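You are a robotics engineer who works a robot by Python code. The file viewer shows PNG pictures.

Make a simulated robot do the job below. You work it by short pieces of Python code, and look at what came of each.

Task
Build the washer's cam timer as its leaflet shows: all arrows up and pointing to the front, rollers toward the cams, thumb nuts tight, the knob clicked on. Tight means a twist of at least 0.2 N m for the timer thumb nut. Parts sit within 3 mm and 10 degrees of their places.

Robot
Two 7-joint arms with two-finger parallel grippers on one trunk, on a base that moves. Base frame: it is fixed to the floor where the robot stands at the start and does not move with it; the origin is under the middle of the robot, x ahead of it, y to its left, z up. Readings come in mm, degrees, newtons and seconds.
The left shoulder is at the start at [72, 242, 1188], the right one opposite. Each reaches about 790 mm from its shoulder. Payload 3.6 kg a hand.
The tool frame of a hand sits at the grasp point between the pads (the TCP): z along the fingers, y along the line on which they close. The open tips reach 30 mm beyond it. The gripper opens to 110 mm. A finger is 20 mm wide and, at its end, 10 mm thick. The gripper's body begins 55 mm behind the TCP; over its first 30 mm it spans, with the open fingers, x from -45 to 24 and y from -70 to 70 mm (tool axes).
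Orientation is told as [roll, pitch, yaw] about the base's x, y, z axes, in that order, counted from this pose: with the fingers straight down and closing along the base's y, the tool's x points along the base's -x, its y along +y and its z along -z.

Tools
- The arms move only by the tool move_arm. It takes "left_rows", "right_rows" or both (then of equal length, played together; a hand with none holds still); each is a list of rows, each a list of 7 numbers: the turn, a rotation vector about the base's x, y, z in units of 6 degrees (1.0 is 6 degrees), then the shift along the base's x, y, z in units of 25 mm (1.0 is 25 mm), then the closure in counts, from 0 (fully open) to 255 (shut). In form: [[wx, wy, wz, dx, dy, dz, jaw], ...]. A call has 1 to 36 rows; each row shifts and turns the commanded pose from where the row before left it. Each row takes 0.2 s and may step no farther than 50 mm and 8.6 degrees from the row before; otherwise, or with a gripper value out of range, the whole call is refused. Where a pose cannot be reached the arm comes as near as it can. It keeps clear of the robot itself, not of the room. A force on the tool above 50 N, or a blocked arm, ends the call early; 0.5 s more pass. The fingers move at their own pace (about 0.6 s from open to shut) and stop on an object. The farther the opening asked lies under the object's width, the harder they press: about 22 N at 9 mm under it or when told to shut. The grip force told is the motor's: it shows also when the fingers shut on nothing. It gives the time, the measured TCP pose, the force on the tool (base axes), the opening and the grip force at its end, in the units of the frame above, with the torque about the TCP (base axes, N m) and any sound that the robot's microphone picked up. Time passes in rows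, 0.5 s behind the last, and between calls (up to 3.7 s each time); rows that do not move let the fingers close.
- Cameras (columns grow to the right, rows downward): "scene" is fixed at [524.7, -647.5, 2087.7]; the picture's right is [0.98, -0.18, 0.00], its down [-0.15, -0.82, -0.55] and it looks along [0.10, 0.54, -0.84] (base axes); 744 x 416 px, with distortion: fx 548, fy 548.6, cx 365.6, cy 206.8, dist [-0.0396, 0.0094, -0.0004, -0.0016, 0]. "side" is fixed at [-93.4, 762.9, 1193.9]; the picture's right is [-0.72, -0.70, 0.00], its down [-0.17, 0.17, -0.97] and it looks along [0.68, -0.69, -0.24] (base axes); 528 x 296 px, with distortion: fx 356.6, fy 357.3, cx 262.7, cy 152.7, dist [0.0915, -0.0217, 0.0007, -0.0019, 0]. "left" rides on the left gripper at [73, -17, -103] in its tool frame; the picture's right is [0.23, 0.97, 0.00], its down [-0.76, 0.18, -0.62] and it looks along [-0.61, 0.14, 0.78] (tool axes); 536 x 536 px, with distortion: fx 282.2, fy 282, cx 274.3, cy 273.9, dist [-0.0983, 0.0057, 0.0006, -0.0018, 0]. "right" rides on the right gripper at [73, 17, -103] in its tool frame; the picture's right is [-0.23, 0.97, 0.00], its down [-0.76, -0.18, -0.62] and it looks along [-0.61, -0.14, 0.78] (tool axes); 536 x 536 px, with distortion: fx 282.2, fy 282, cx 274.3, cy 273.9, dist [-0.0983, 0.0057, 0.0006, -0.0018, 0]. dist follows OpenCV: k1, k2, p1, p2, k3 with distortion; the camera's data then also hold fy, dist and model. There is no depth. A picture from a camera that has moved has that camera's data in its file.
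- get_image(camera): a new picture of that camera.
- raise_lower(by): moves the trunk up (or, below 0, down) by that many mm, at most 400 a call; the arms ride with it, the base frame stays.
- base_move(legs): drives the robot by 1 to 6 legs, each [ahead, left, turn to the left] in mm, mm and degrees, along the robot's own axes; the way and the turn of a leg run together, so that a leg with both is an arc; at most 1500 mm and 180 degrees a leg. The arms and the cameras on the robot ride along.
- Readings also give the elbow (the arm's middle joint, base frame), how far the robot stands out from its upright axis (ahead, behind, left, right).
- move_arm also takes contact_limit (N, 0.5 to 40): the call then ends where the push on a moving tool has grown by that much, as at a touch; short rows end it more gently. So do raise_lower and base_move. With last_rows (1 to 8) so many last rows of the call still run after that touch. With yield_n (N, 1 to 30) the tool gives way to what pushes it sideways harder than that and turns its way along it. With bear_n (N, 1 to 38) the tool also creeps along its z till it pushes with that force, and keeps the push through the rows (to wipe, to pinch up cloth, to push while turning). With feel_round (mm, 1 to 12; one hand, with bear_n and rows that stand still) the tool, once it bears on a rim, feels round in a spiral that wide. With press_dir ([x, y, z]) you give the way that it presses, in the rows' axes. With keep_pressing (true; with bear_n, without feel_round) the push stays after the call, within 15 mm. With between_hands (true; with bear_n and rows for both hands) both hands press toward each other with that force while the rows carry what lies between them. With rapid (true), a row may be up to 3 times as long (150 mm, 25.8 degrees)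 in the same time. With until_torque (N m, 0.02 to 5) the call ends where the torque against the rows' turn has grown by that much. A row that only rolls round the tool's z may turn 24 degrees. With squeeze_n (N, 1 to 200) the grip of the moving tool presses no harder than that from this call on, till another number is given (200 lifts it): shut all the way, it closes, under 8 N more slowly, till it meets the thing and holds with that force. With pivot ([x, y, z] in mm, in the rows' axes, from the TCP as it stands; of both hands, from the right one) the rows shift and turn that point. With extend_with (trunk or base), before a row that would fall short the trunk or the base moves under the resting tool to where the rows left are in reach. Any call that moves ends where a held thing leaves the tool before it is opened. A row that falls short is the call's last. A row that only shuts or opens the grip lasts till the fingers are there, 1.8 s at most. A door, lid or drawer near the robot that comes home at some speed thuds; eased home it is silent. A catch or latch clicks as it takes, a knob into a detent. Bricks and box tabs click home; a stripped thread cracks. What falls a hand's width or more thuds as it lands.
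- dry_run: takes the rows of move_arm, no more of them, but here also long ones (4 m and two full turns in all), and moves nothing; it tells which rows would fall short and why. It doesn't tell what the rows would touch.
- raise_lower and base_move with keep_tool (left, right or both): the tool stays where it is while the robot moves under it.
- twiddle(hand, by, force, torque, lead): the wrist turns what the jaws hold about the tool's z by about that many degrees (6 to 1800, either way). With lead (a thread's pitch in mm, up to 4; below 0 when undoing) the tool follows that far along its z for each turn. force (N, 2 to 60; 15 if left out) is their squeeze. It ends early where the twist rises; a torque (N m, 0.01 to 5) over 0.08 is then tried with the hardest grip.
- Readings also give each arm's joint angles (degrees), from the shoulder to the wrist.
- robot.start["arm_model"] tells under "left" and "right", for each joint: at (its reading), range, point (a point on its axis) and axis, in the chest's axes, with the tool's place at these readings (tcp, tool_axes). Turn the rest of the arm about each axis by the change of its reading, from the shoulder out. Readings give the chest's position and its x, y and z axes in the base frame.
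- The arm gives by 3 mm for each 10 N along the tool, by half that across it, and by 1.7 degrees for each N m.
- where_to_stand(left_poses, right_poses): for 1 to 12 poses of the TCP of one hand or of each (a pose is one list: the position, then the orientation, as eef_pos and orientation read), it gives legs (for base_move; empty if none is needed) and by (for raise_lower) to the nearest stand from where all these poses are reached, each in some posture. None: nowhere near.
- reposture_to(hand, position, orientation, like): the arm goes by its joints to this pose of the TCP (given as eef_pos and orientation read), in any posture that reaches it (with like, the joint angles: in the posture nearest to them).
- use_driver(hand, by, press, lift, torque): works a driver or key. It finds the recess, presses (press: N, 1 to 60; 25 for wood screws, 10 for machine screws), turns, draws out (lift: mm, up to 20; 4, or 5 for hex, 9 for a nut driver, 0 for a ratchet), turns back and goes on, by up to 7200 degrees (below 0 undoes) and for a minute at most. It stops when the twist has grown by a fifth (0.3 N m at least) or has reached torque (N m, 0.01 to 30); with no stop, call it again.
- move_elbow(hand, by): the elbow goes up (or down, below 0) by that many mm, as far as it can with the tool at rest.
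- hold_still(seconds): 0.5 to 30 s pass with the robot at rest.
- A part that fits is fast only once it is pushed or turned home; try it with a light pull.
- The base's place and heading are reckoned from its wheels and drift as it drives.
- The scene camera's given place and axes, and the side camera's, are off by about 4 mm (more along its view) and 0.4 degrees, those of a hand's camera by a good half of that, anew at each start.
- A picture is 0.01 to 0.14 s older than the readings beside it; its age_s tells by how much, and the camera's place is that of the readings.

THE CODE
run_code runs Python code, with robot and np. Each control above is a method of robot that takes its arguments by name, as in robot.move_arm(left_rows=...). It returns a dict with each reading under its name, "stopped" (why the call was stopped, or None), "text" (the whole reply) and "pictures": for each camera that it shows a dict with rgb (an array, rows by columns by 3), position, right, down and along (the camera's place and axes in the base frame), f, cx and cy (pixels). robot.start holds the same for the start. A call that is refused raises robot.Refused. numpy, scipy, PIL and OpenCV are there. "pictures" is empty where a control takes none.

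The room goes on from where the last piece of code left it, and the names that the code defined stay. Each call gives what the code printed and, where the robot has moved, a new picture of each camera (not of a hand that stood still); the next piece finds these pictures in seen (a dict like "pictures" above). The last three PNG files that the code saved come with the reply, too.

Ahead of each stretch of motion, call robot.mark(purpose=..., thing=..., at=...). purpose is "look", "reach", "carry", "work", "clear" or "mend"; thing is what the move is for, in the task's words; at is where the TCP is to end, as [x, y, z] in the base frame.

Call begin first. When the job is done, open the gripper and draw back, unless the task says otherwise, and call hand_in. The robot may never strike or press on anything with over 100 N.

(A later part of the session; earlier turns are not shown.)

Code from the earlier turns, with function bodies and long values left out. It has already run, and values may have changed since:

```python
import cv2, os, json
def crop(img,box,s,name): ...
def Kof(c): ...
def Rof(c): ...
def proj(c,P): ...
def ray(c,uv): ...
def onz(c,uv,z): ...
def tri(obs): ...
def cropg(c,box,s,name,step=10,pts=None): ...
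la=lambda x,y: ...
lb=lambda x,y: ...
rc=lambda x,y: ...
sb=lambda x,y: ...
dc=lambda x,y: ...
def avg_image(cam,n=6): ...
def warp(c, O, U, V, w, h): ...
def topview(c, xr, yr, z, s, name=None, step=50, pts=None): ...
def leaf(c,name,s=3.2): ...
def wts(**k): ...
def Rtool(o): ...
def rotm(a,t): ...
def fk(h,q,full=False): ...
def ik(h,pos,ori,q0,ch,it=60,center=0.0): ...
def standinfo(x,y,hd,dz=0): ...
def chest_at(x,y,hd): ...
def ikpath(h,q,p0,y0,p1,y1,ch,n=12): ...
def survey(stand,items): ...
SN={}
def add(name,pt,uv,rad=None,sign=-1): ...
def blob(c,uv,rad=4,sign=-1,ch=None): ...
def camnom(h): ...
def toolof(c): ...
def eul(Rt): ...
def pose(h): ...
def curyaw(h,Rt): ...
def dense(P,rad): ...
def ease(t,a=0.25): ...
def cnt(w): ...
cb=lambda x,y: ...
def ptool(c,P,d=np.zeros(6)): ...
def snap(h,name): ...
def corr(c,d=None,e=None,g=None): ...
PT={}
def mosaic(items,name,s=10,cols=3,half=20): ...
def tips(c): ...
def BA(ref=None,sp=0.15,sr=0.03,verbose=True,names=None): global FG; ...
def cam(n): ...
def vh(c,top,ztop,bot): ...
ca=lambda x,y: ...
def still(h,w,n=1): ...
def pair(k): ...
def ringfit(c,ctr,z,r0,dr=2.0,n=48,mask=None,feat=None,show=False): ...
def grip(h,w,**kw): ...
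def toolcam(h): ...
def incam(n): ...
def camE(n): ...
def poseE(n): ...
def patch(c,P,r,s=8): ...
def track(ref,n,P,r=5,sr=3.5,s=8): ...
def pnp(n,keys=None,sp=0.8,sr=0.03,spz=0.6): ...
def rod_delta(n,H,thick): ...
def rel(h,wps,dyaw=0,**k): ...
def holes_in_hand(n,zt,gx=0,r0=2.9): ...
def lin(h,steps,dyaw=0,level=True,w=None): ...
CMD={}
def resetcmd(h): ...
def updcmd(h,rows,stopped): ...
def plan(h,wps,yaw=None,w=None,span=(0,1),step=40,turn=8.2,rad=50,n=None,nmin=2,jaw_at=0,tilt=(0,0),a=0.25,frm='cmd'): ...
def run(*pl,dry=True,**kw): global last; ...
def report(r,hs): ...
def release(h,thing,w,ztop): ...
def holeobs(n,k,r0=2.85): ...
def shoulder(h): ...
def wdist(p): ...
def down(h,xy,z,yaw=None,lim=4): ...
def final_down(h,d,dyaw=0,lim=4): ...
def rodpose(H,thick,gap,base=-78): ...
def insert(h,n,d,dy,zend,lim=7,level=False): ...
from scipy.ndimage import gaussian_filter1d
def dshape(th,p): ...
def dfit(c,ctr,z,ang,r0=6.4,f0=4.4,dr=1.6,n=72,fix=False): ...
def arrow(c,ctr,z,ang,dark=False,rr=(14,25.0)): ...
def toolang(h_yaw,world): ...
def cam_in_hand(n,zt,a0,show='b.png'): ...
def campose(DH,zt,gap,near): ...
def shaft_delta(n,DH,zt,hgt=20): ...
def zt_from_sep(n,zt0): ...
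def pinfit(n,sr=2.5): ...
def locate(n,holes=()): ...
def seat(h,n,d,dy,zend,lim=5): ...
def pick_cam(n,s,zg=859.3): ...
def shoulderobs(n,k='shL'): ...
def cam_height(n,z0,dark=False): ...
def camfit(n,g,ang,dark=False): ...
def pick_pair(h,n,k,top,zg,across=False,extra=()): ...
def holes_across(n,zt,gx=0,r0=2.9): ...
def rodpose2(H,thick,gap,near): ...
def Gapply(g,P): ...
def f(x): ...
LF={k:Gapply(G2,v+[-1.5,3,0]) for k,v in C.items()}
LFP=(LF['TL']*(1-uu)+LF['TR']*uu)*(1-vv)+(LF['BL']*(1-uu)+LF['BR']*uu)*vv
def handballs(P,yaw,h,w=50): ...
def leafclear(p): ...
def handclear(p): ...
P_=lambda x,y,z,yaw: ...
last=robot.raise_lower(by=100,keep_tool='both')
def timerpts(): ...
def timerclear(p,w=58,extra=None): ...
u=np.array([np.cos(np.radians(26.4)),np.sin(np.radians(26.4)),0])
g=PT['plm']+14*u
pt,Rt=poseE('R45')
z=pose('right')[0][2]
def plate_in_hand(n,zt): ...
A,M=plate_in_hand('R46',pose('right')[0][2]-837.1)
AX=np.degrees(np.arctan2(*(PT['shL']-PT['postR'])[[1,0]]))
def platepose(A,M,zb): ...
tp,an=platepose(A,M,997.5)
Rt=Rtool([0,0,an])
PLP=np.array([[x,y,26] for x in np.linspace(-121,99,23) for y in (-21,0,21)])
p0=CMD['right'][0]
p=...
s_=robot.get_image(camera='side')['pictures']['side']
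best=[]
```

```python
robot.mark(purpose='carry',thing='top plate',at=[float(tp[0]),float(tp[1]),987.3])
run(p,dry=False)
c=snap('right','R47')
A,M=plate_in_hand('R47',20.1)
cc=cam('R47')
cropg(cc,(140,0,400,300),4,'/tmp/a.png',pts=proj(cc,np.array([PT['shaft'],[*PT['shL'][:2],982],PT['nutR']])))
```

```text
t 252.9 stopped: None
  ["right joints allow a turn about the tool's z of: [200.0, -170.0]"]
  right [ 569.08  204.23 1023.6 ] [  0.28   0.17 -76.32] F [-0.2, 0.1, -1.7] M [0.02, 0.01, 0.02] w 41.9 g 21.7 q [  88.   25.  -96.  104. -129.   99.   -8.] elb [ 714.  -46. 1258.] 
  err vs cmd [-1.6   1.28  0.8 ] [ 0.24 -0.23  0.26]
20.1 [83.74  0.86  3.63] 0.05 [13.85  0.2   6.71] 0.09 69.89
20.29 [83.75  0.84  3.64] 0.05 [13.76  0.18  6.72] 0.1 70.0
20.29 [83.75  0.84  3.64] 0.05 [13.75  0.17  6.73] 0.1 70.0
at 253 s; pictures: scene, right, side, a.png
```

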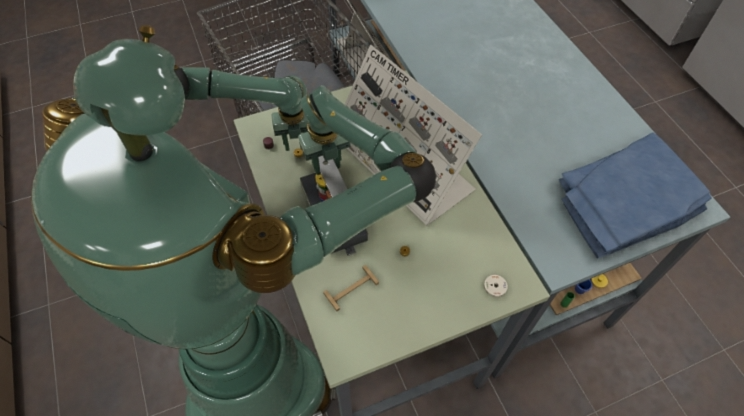

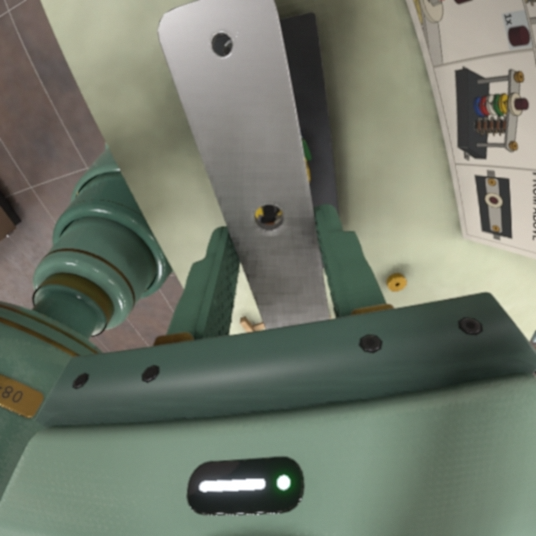

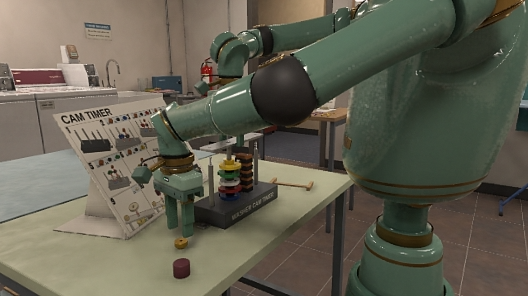

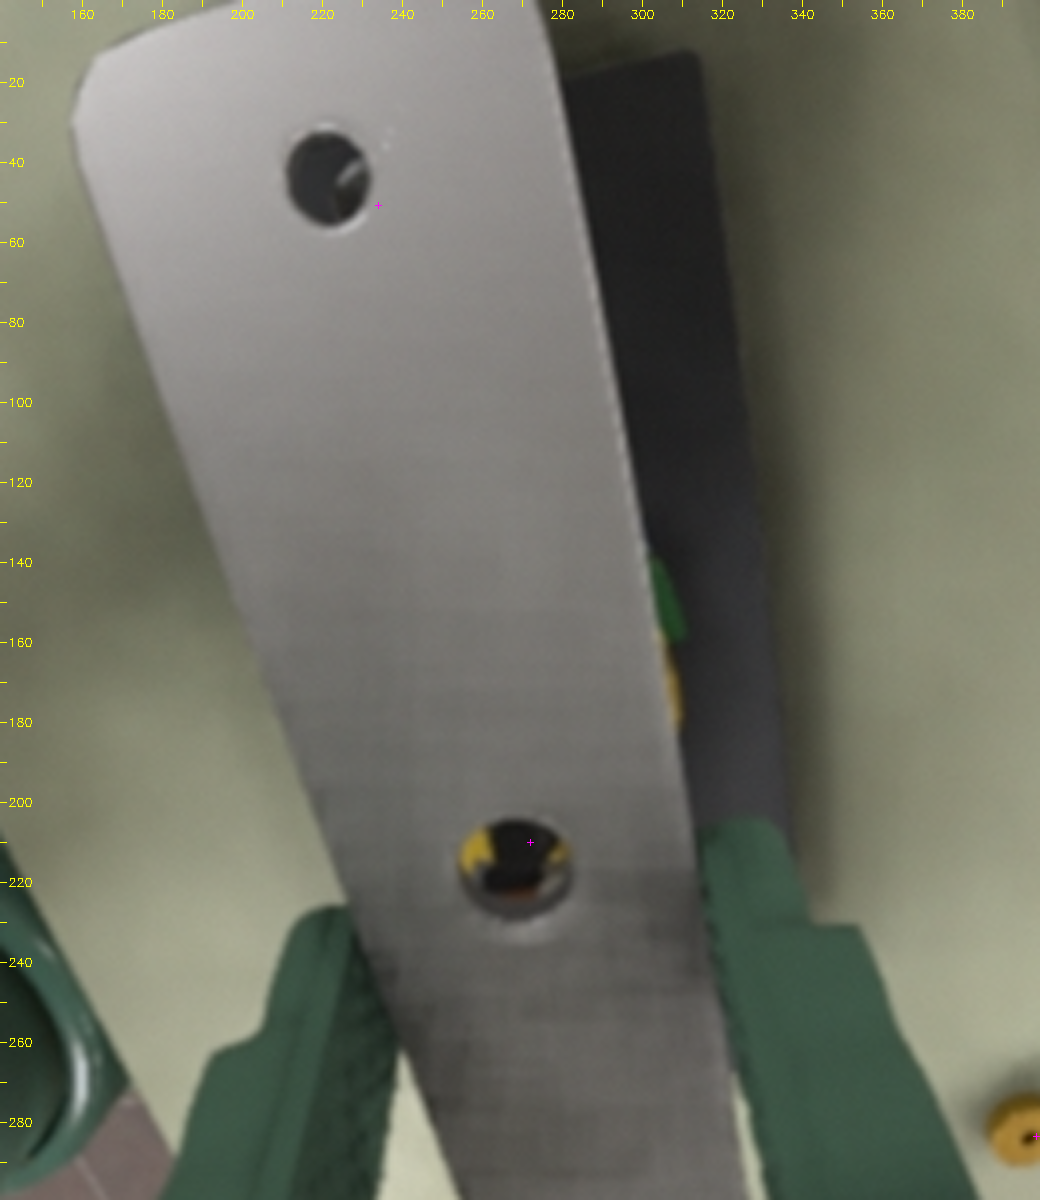

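```python
def circ(P,r,n=36): 
    t=np.linspace(0,2*np.pi,n,endpoint=False);return np.c_[P[0]+r*np.cos(t),P[1]+r*np.sin(t),np.full(n,P[2])]
def dcirc(P,z,n=48,r=6,f=4):
    t=np.linspace(0,2*np.pi,n,endpoint=False);rr=dshape(t,np.array([0,0,r,np.radians(193.05),f]));return np.c_[P[0]+rr*np.cos(t),P[1]+rr*np.sin(t),np.full(n,z)]
for ref in ['R44','R43','R34','R33']:
    print(ref,SN[ref].get('E',np.zeros(6)).round(2))
    for k in ['nutR']:
        try:
            uv,dd,pk=track(ref,'R47',k,r=16,sr=5);print(k,uv.round(2),dd.round(2),round(pk,2))
        except Exception as e: print(e)
cc=cam('R47');g=dict(cc);g['rgb']=(255*(cc['rgb']/255.)**0.5).astype(np.uint8)
stud=[*PT['shL'][:2],982]
mosaic([(g,[222,45],proj(cc,np.r_[circ(stud,3),circ(PT['shL'],6)])),(g,[269,217],proj(cc,np.r_[dcirc(PT['shaft'],989),circ(PT['shaft'],3)])),(g,[222,45],np.zeros((1,2))),(g,[269,217],np.zeros((1,2)))],'/tmp/a.png',s=12,half=20,cols=2)
```

```text
R44 [-0.15  0.94 -0.04  0.    0.   -0.  ]
nutR [397.62 283.39] [-1.67  0.54] 0.94
R43 [ 0.49  0.71 -0.06  0.   -0.   -0.  ]
nutR [397.39 283.11] [-2.15  1.05] 0.93
R34 [0. 0. 0. 0. 0. 0.]
nutR [398.24 282.64] [-1.17  1.9 ] 0.76
R33 [ 1.8   0.01  0.89 -0.   -0.    0.01]
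nutR [397.16 282.76] [-2.68  1.7 ] 0.99
at 253 s; pictures: a.png
```

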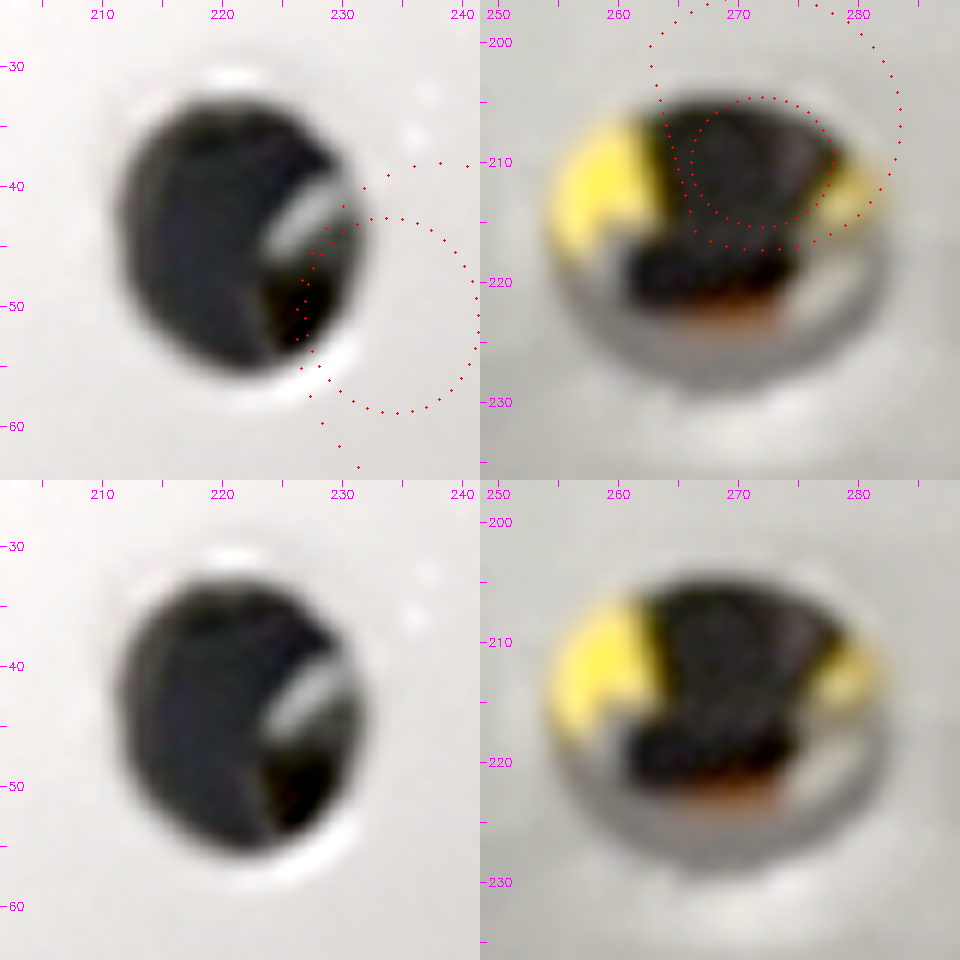

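```python
SN['R47']['E']=np.array([1.45,-0.8,0,0,0,0])
cE=camE('R47')
mosaic([(g,[222,45],proj(cE,np.r_[circ(stud,3)])),(g,[269,217],proj(cE,np.r_[dcirc(PT['shaft'],989),circ(PT['shaft'],3)]))],'/tmp/a.png',s=12,half=20,cols=2)
pt,Rt=poseE('R47')
for nm,P_,T in [('left',A,PT['shL']),('shaft',M,PT['shaft']),('right',M+(M-A)*120/70,PT['postR'])]:
    print(nm,(T-(pt+Rt@(P_+[0,0,5.2]))).round(2))
print(SN['R47']['tcp'],SN['R47']['ori'],CMD['right'][0],eul(CMD['right'][1]))
```

```text
left [  0.49  -0.57 -36.6 ]
shaft [ 0.16 -0.46 -5.47]
right [ -0.27  -0.29 -15.67]
[ 571.   203.8 1024.5] [  0.4   0.1 -76.4] [ 570.28245105  203.26971097 1022.99243979] [  0.0704947    0.04374686 -76.51483512]
at 253 s; pictures: a.png
```

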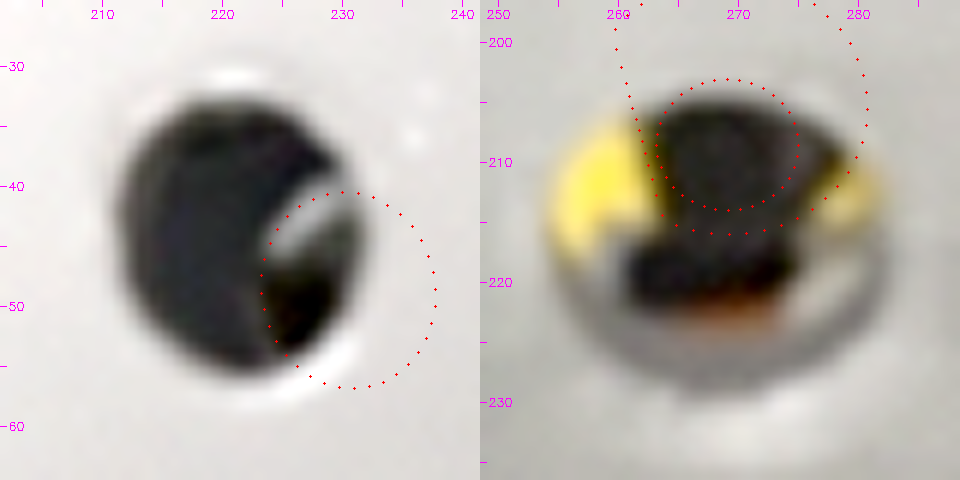

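```python
steps=[[0.1,-0.2,-3],[0,0,-3],[0,0,-2],[0,0,-2],[0,0,-2],[0,0,-2],[0,0,-2],[0,0,-2],[0,0,-3],[0,0,-4],[0,0,-4],[0,0,-4],[0,0,-2.5],[0,0,-1.5]]
print(np.sum(steps,0))
run(lin('right',steps,-0.1,level=False),dry=False,contact_limit=7)
c=snap('right','R48')
A2,M2=plate_in_hand('R48',20.3)
cc=cam('R48')
cropg(cc,(140,0,400,300),4,'/tmp/a.png')
```

```text
[  0.1  -0.2 -37. ]
t 255.9 stopped: stopped in row 13 (right hand): the force on the tool changed by as much as was asked; the commanded pose now lies on the row's line, as far along as the tool got
  ["right joints allow a turn about the tool's z of: [200.0, -170.0]"]
  right [568.62 203.73 995.87] [  0.07  -0.23 -76.75] F [-0.4, -1.8, 0.1] M [0.0, 0.0, -0.05] w 41.9 g 21.8 q [  85.   24.  -98.  102. -130.   97.   -7.] elb [ 712.  -42. 1241.] 
20.3 [83.36  0.79  3.54] 0.1 [17.45 -2.93  5.78] 0.45 66.01
27.61 [84.72 -0.28  3.07] 0.18 [14.02 -3.82  5.97] 0.43 70.79
26.17 [84.6  -0.09  3.04] 0.17 [14.67 -3.59  5.89] 0.42 70.01
at 256 s; pictures: scene, right, side, a.png
```

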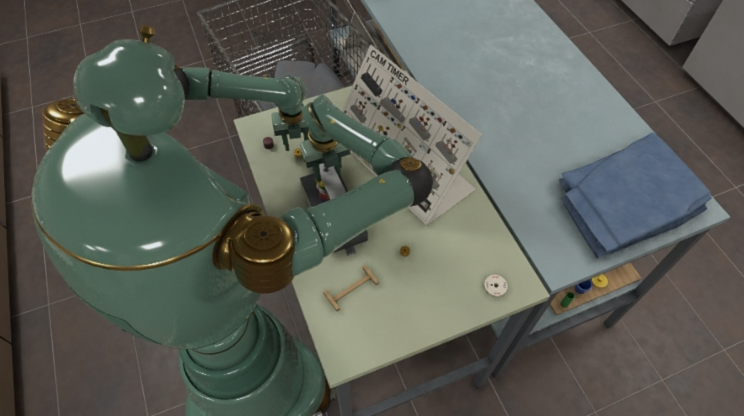

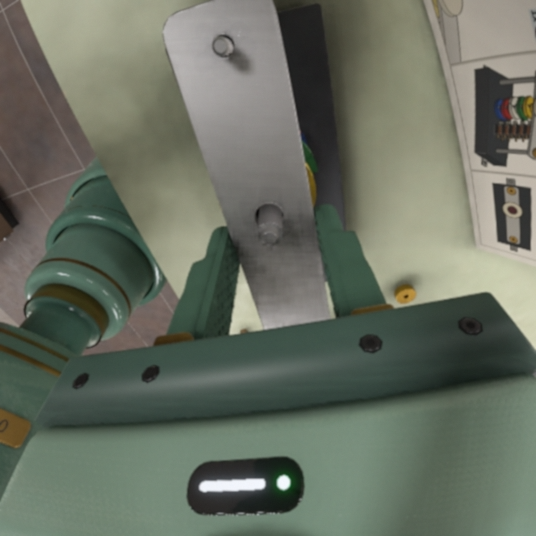

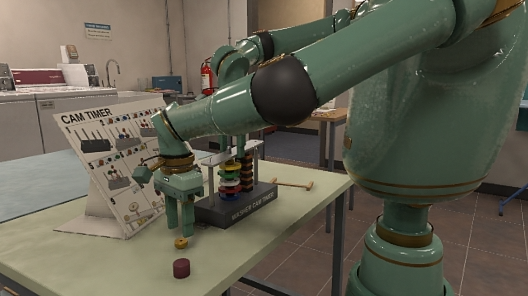

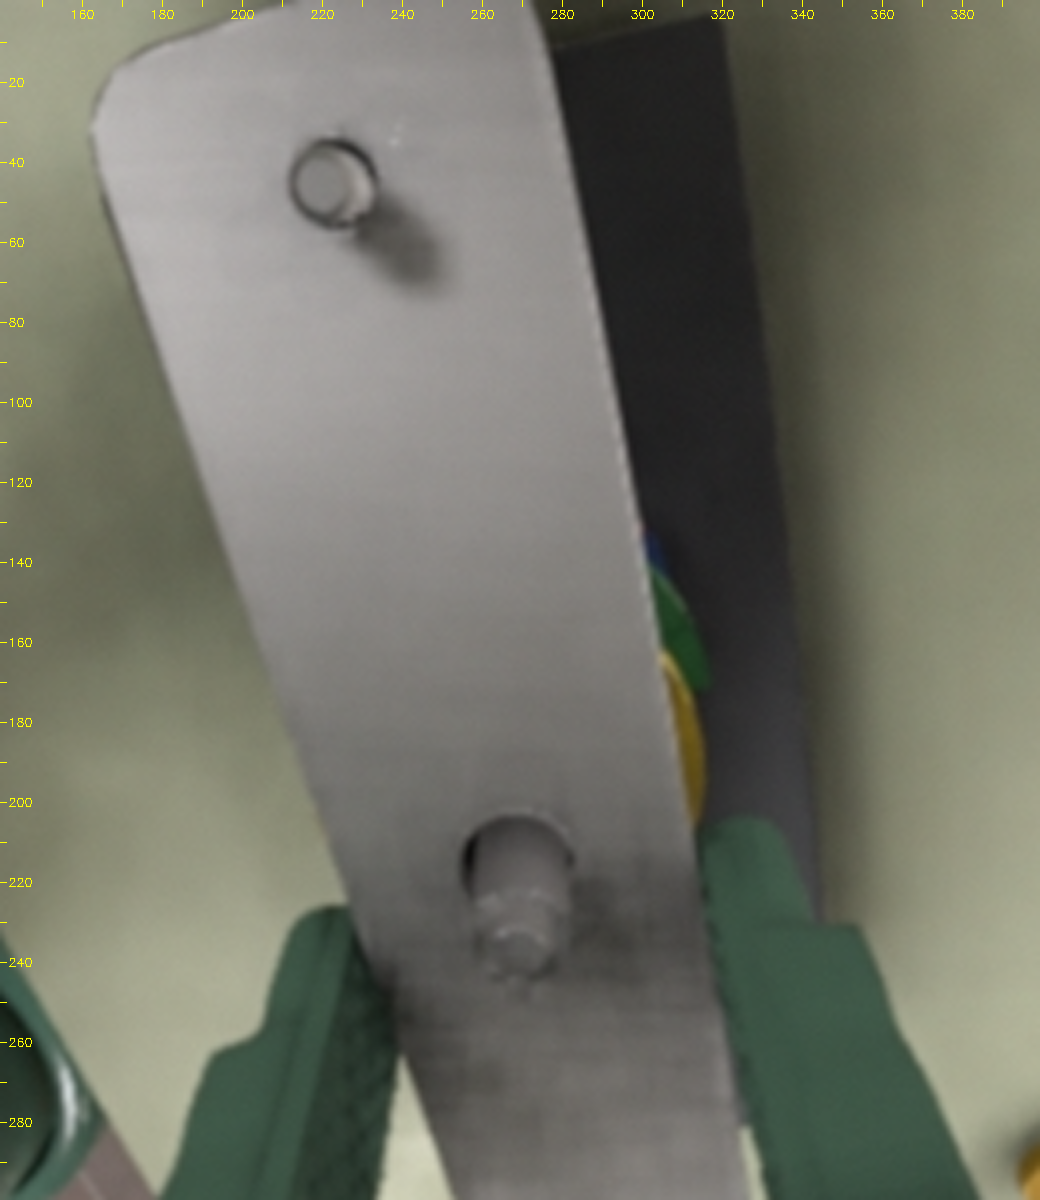

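```python
s_=robot.get_image(camera='side')['pictures']['side'];SN_side48=s_
sc=robot.get_image(camera='scene')['pictures']['scene']
cropg(s_,(190,120,290,200),10,'/tmp/a.png')
cropg(sc,(300,140,380,250),9,'/tmp/b.png')
l=snap('left','L37');cropg(cam('L37'),(0,0,536,536),2,'/tmp/c.png')
print(last['text'])
```

```text
time: 255.9
left_eef_pos: [497.0, 403.5, 885.5]
left_orientation: [-0.2, 0.2, -89.6]
left_ft_force: [1.0, 0.7, 0.1]
left_moment: [-0.03, 0.01, 0.01]
left_width: 45.5
left_grasp_force: 0.0
left_joint angles: [67.1, 18.9, -86.1, 67.9, 94.8, -91.0, -58.3]
left_elbow: [221.8, 395.4, 1155.2]
right_eef_pos: [570.9, 203.5, 995.4]
right_orientation: [0.2, -0.2, -76.8]
right_ft_force: [-0.4, -1.8, 0.1]
right_moment: [0.0, 0.0, -0.05]
right_width: 41.9
right_grasp_force: 21.8
right_joint angles: [84.7, 24.2, -97.8, 102.0, -130.4, 96.9, -6.8]
right_elbow: [711.6, -42.3, 1241.4]
right joints allow a turn about the tool's z of: [200.0, -170.0]
trunk travel left (down, up): [-406.0, 357.0]
robot x, y, heading: [227.6, -51.4, 46.6]
stands out: [577.0, 303.0, 384.0, 404.0]
chest position: [247.8, -32.5, 1293.3]
chest axes: [[0.686, 0.7242, -0.0697], [-0.726, 0.6877, 0.0002], [0.0481, 0.0505, 0.9976]]
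stops so far: 1, the hardest at 68 N
stopped in row 13 (right hand): the force on the tool changed by as much as was asked; the commanded pose now lies on the row's line, as far along as the tool got
at 256 s; pictures: a.png, b.png, c.png
```

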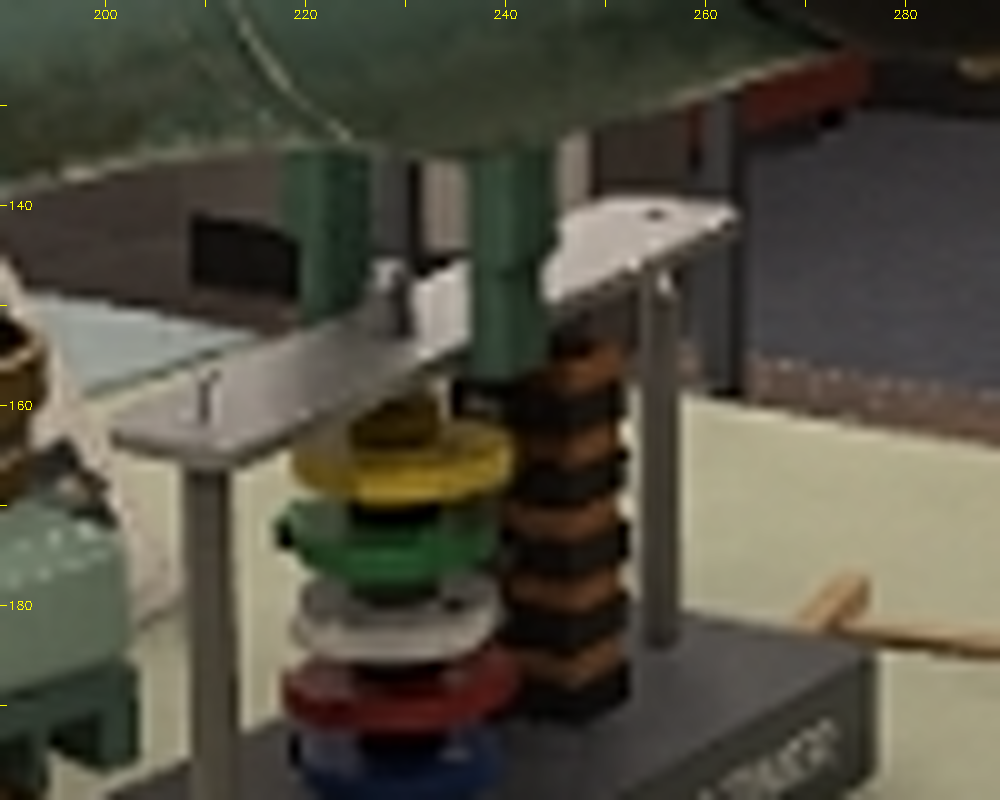

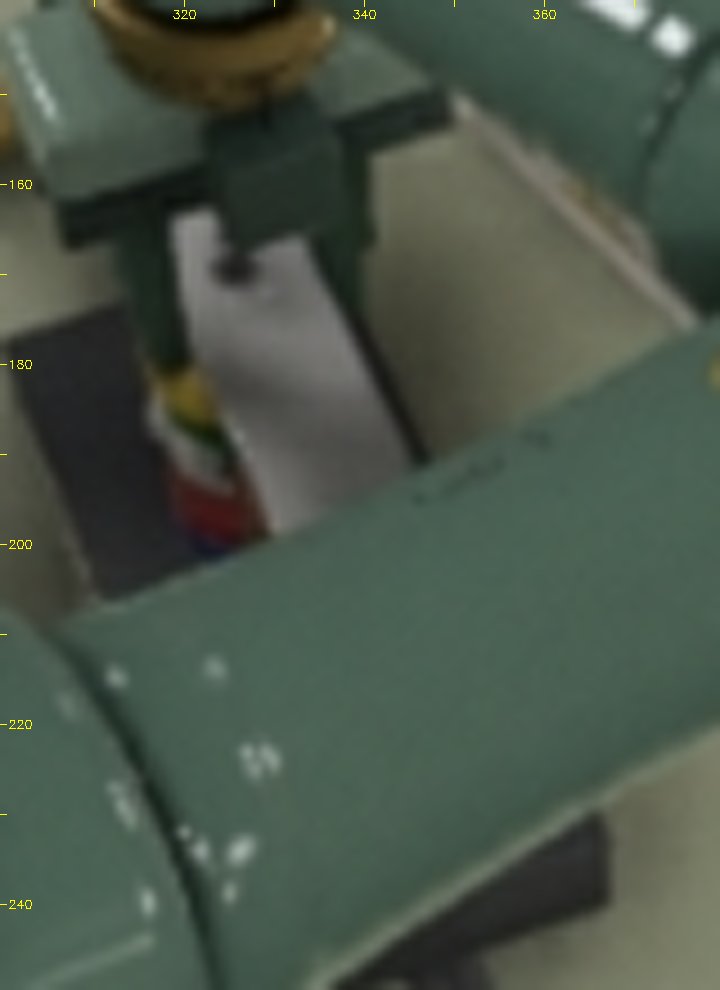

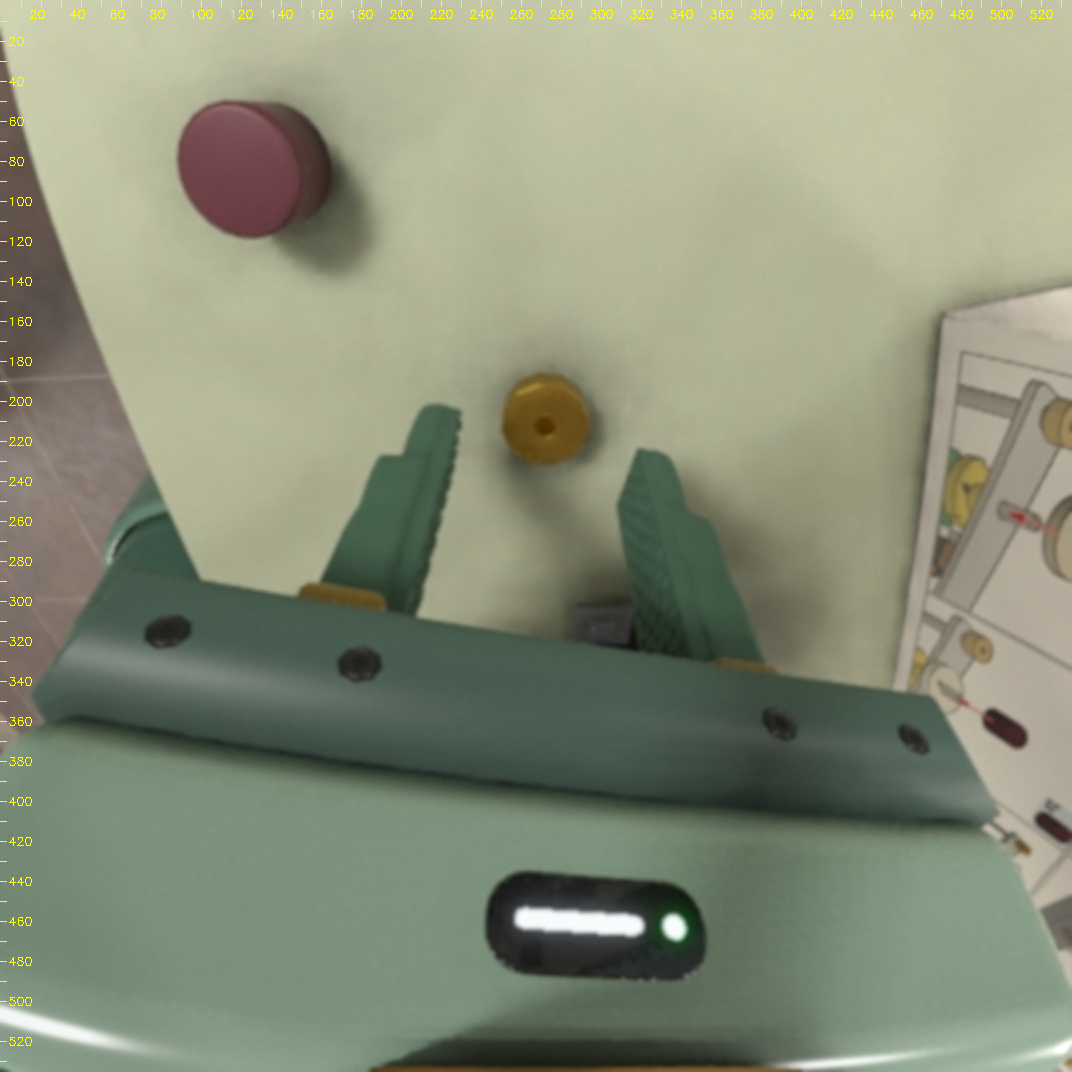

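```python
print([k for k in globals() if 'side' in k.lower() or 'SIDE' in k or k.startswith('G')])
ci47,ci48=incam('R47'),incam('R48')
def edgepts(ci,zt,tilt,xs,sg):
    # find plate edge (tool y) for given x on a tilted plane
    out=[]
    for x in xs:
        ys=np.arange(17,25,0.05)*sg;P=np.c_[np.full(len(ys),x),ys+0.01*x,np.full(len(ys),zt+np.tan(np.radians(tilt))*x)]
        uv=proj(ci,P).astype(np.float32);v=cv2.remap(ci['rgb'].astype(np.float32),uv[None,:,0],uv[None,:,1],cv2.INTER_CUBIC)[0]
        gq=np.linalg.norm(gaussian_filter1d(v,4,axis=0,order=1),axis=1);out.append(abs(ys[gq.argmax()]))
    return np.array(out)
xs=np.array([85,75,65,55,45,35,25])
print('47',(edgepts(ci47,20.3,0,xs,1)+edgepts(ci47,20.3,0,xs,-1)).round(2))
for t in (0,2,3,4,5,6): print('48',t,(edgepts(ci48,20.3,t,xs,1)+edgepts(ci48,20.3,t,xs,-1)).round(2))
pts=np.array([[*PT['shL'][:2],962],[*PT['shL'][:2],982],PT['shaft'],[*PT['postR'][:2],962],[*PT['postR'][:2],982],[*PT['postR'][:2],987],[*PT['postR'][:2],859.7]])
print(proj(SN_side48,pts).round(1))
cropg(SN_side48,(240,130,275,160),26,'/tmp/a.png',pts=proj(SN_side48,pts),step=5)
```

```text
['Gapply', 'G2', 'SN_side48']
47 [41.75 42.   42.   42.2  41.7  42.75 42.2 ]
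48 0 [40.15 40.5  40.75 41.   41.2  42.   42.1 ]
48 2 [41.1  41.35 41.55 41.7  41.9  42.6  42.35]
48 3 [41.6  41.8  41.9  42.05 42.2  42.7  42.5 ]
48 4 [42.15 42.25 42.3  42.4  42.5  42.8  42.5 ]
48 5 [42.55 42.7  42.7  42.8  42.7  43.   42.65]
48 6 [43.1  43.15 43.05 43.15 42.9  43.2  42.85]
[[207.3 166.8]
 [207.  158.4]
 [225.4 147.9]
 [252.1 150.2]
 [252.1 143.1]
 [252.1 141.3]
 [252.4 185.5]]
at 256 s; pictures: a.png
```

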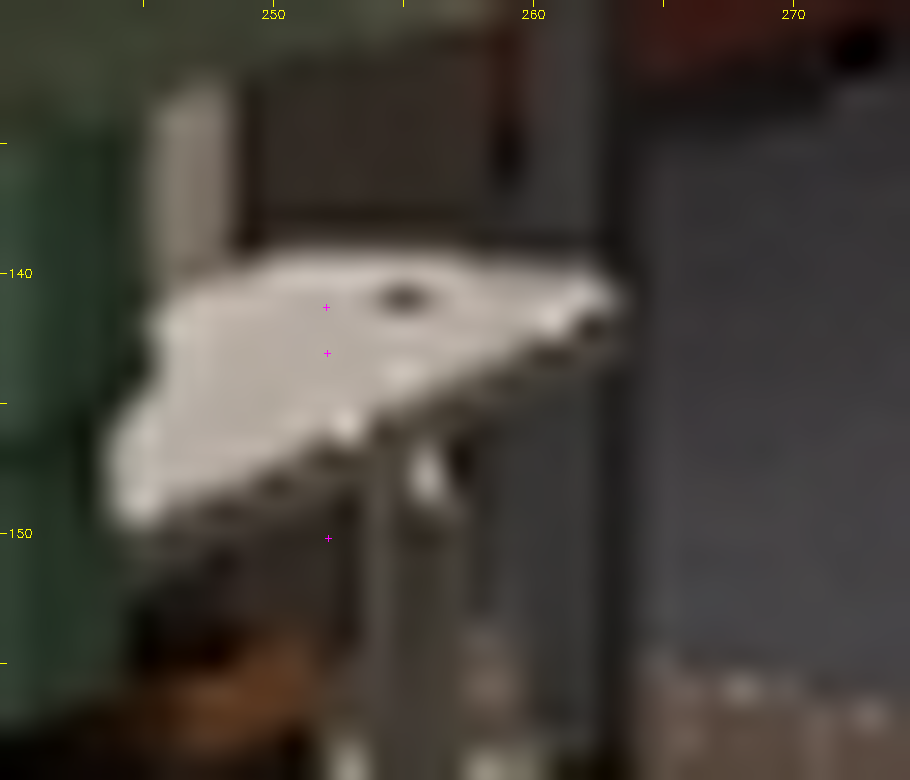

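```python
robot.mark(purpose='carry',thing='top plate',at=[570.7,203.0,987.3])
run(lin('right',[[0,-0.2,-1.5],[0,0,-1.5],[0,0,-1.5],[0,0,-1.5],[0,0,-1.5],[0,0,-1.2],[0,0,-1.0]],0,level=False),dry=False,contact_limit=10)
c=snap('right','R49');ci49=incam('R49')
for t in (-1,0,1,2): print('49',t,(edgepts(ci49,20.3,t,xs,1)+edgepts(ci49,20.3,t,xs,-1)).round(2))
s_=robot.get_image(camera='side')['pictures']['side']
cropg(s_,(190,120,290,200),10,'/tmp/a.png',pts=proj(s_,pts)+[3,-1.8])
```

```text
t 257.5 stopped: None
  ["right joints allow a turn about the tool's z of: [200.0, -180.0]"]
  right [570.4  202.08 988.37] [  0.12   0.08 -76.81] F [-1.2, -0.7, -0.2] M [0.12, 0.01, -0.03] w 42.0 g 22.2 q [  84.   24.  -98.  102. -131.   96.   -7.] elb [ 710.  -44. 1235.] 
  err vs cmd [ 1.78 -1.45  2.2 ] [ 0.31  0.02 -0.06]
49 -1 [41.35 41.6  41.65 41.8  41.8  42.6  44.05]
49 0 [41.85 42.1  42.1  42.05 42.05 42.8  44.35]
49 1 [42.3  42.55 42.5  42.4  42.3  43.   44.55]
49 2 [42.85 43.   42.9  42.75 42.55 43.25 44.75]
at 257 s; pictures: scene, right, side, a.png
```

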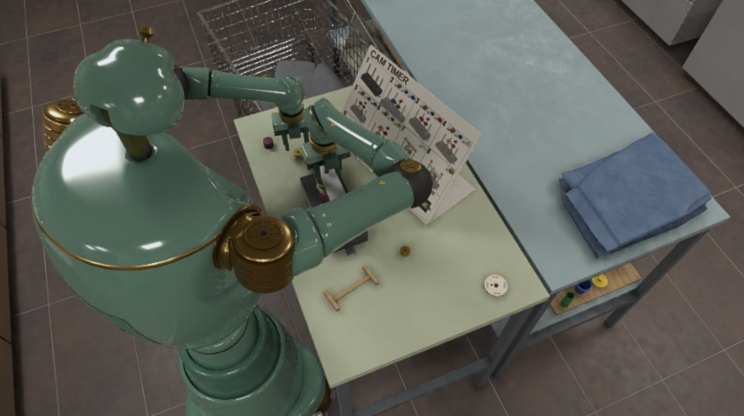

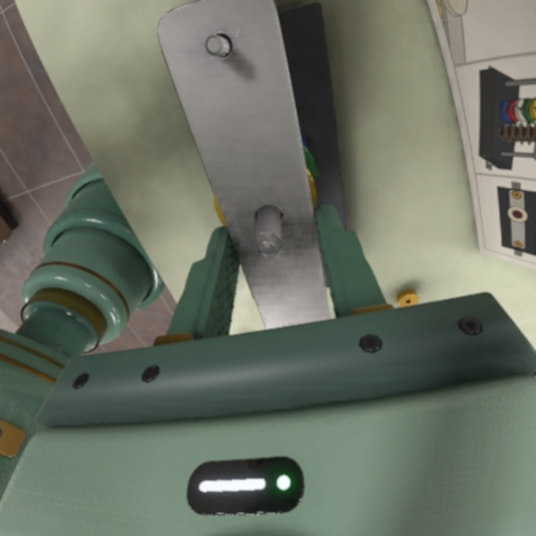

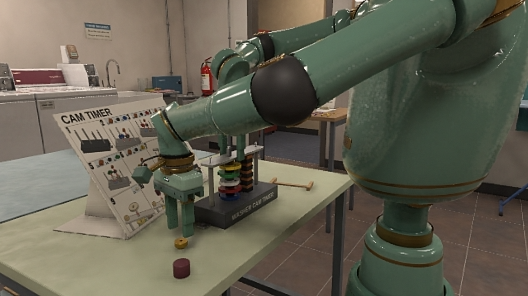

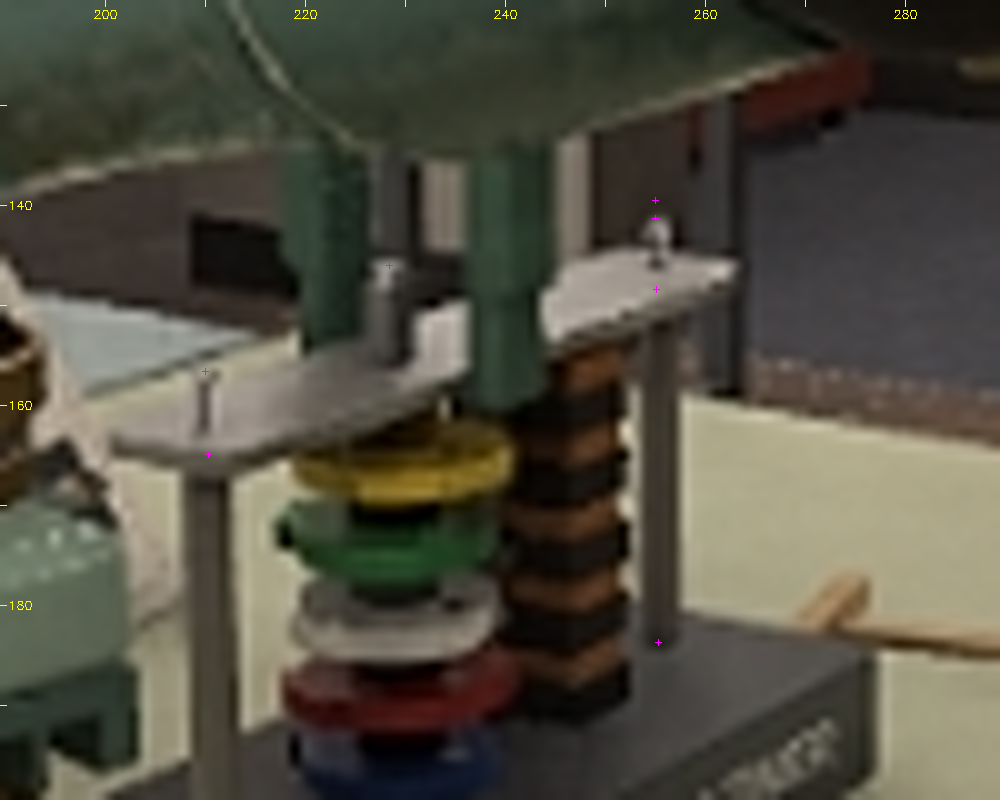

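```python
release('right','top plate',58,1040)
c=snap('right','R50')
cc=cam('R50')
cropg(cc,(140,20,420,340),4,'/tmp/a.png',pts=proj(cc,np.array([PT['shaft'],[*PT['shL'][:2],982],PT['postR'],PT['nutR']])))
```

```text
t 258.8 stopped: None
  ["right joints allow a turn about the tool's z of: [200.0, -170.0]"]
  right [ 571.02  204.   1040.13] [  0.09   0.03 -76.77] F [0.4, -0.9, -0.3] M [-0.02, 0.03, 0.04] w 57.6 g 0.0 q [  90.   25.  -96.  104. -127.  100.   -8.] elb [ 716.  -44. 1263.] 
  err vs cmd [1.51 1.19 0.13] [0.1  0.03 0.01]
at 259 s; pictures: scene, right, side, a.png
```

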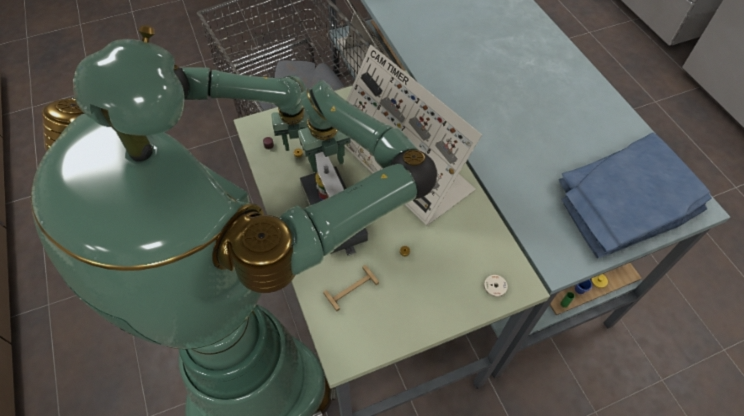

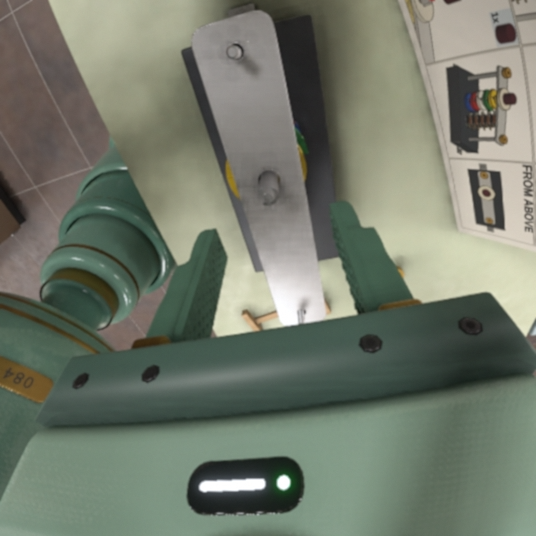

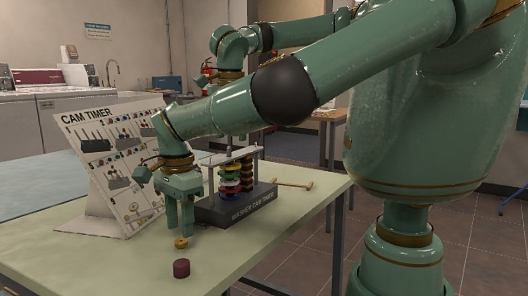

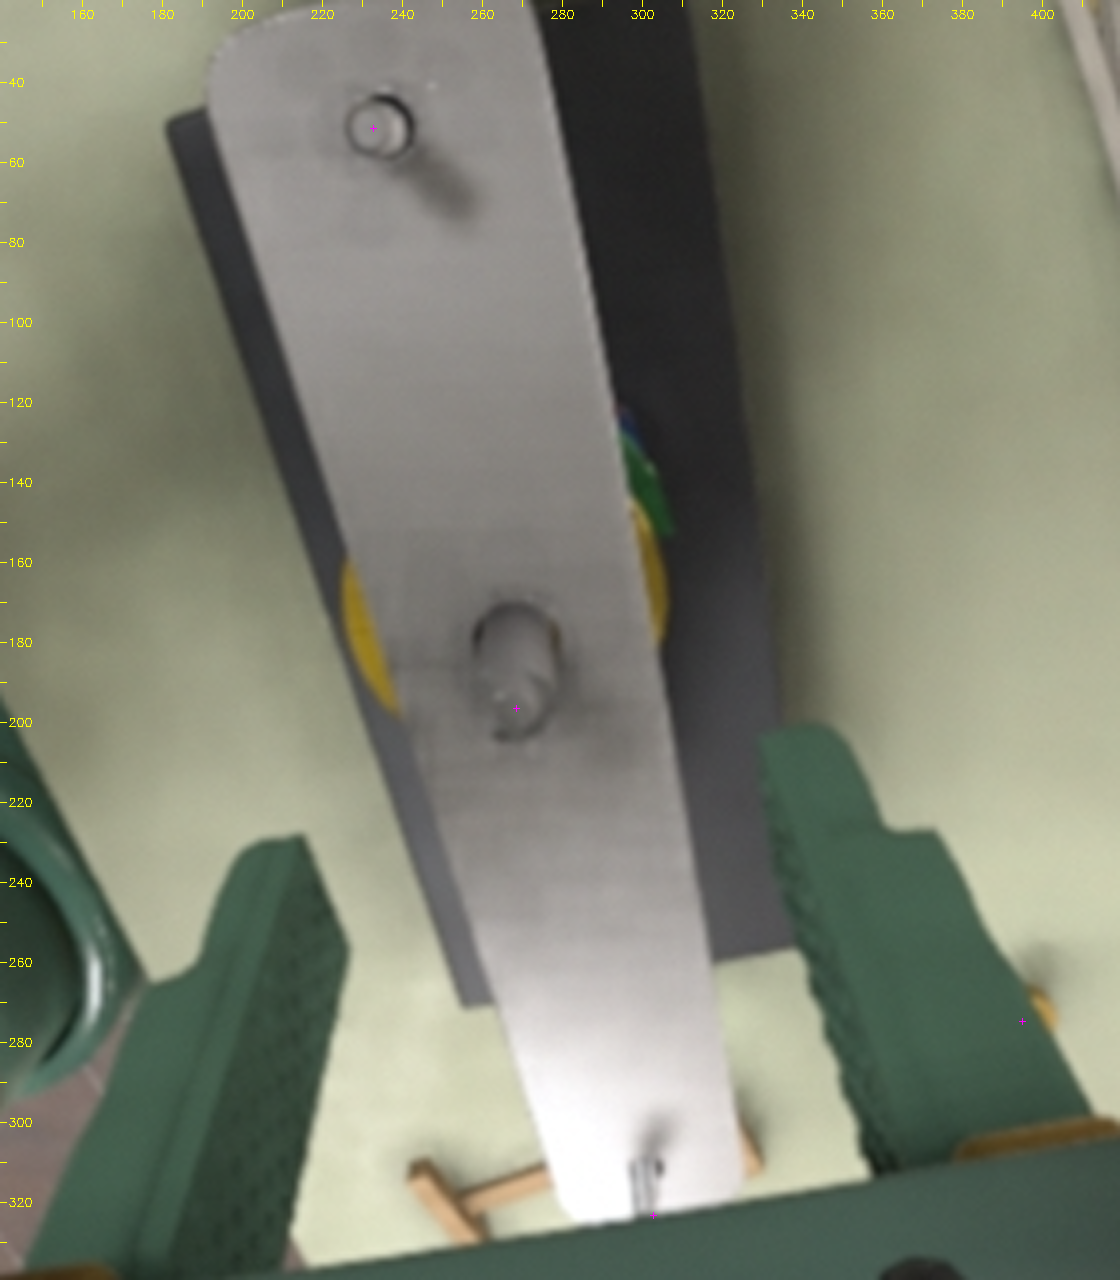

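```python
cc=cam('L37')
for n in ['L36','L37']:
    cc=cam(n)
    g_=onz(cc,blob(cc,proj(cc,PT['nutL'])[0],6),833.5)
    s,e,E=ringfit(cc,g_,833.5,3.2,1.5);print(n,s.round(2),e,pose('left')[0] if n=='L37' else '')
cropg(cc,(240,175,305,245),14,'/tmp/a.png',pts=E,step=5)
nr=PT['nutR']
p=plan('right',[[620,170,1045],[700,70,990],[nr[0],nr[1],920],[nr[0],nr[1],874]],yaw=-50,w=46,rad=70,span=(0.0,0.8),step=42)
print(p['n'],wdist(p),leafclear(p),handclear(p),timerclear(p))
print(np.c_[p['P'],p['Y']].round(0))
print(robot.dry_run(right_rows=p['rows'])['text'])
```

```text
L36 [499.86 404.28   3.  ] 0.05463692094108663 
L37 [499.23 403.18   2.99] 0.05913692575488061 [498.97103089 404.2255277  885.21762755]
11 (385, 439) 64 75 (array([ 30,  30,  34,  46,  24,  31,  60,  92, 100,  93,  90,  89]), 22)
[[ 570.  203. 1040.  -77.]
 [ 576.  199. 1041.  -75.]
 [ 594.  187. 1042.  -72.]
 [ 621.  164. 1037.  -68.]
 [ 647.  136. 1026.  -65.]
 [ 670.  108. 1010.  -61.]
 [ 692.   81.  991.  -58.]
 [ 714.   58.  967.  -54.]
 [ 732.   42.  936.  -51.]
 [ 742.   33.  903.  -50.]
 [ 744.   32.  881.  -50.]
 [ 744.   32.  874.  -50.]]
every row is in reach
at 259 s; pictures: scene, side, a.png
```

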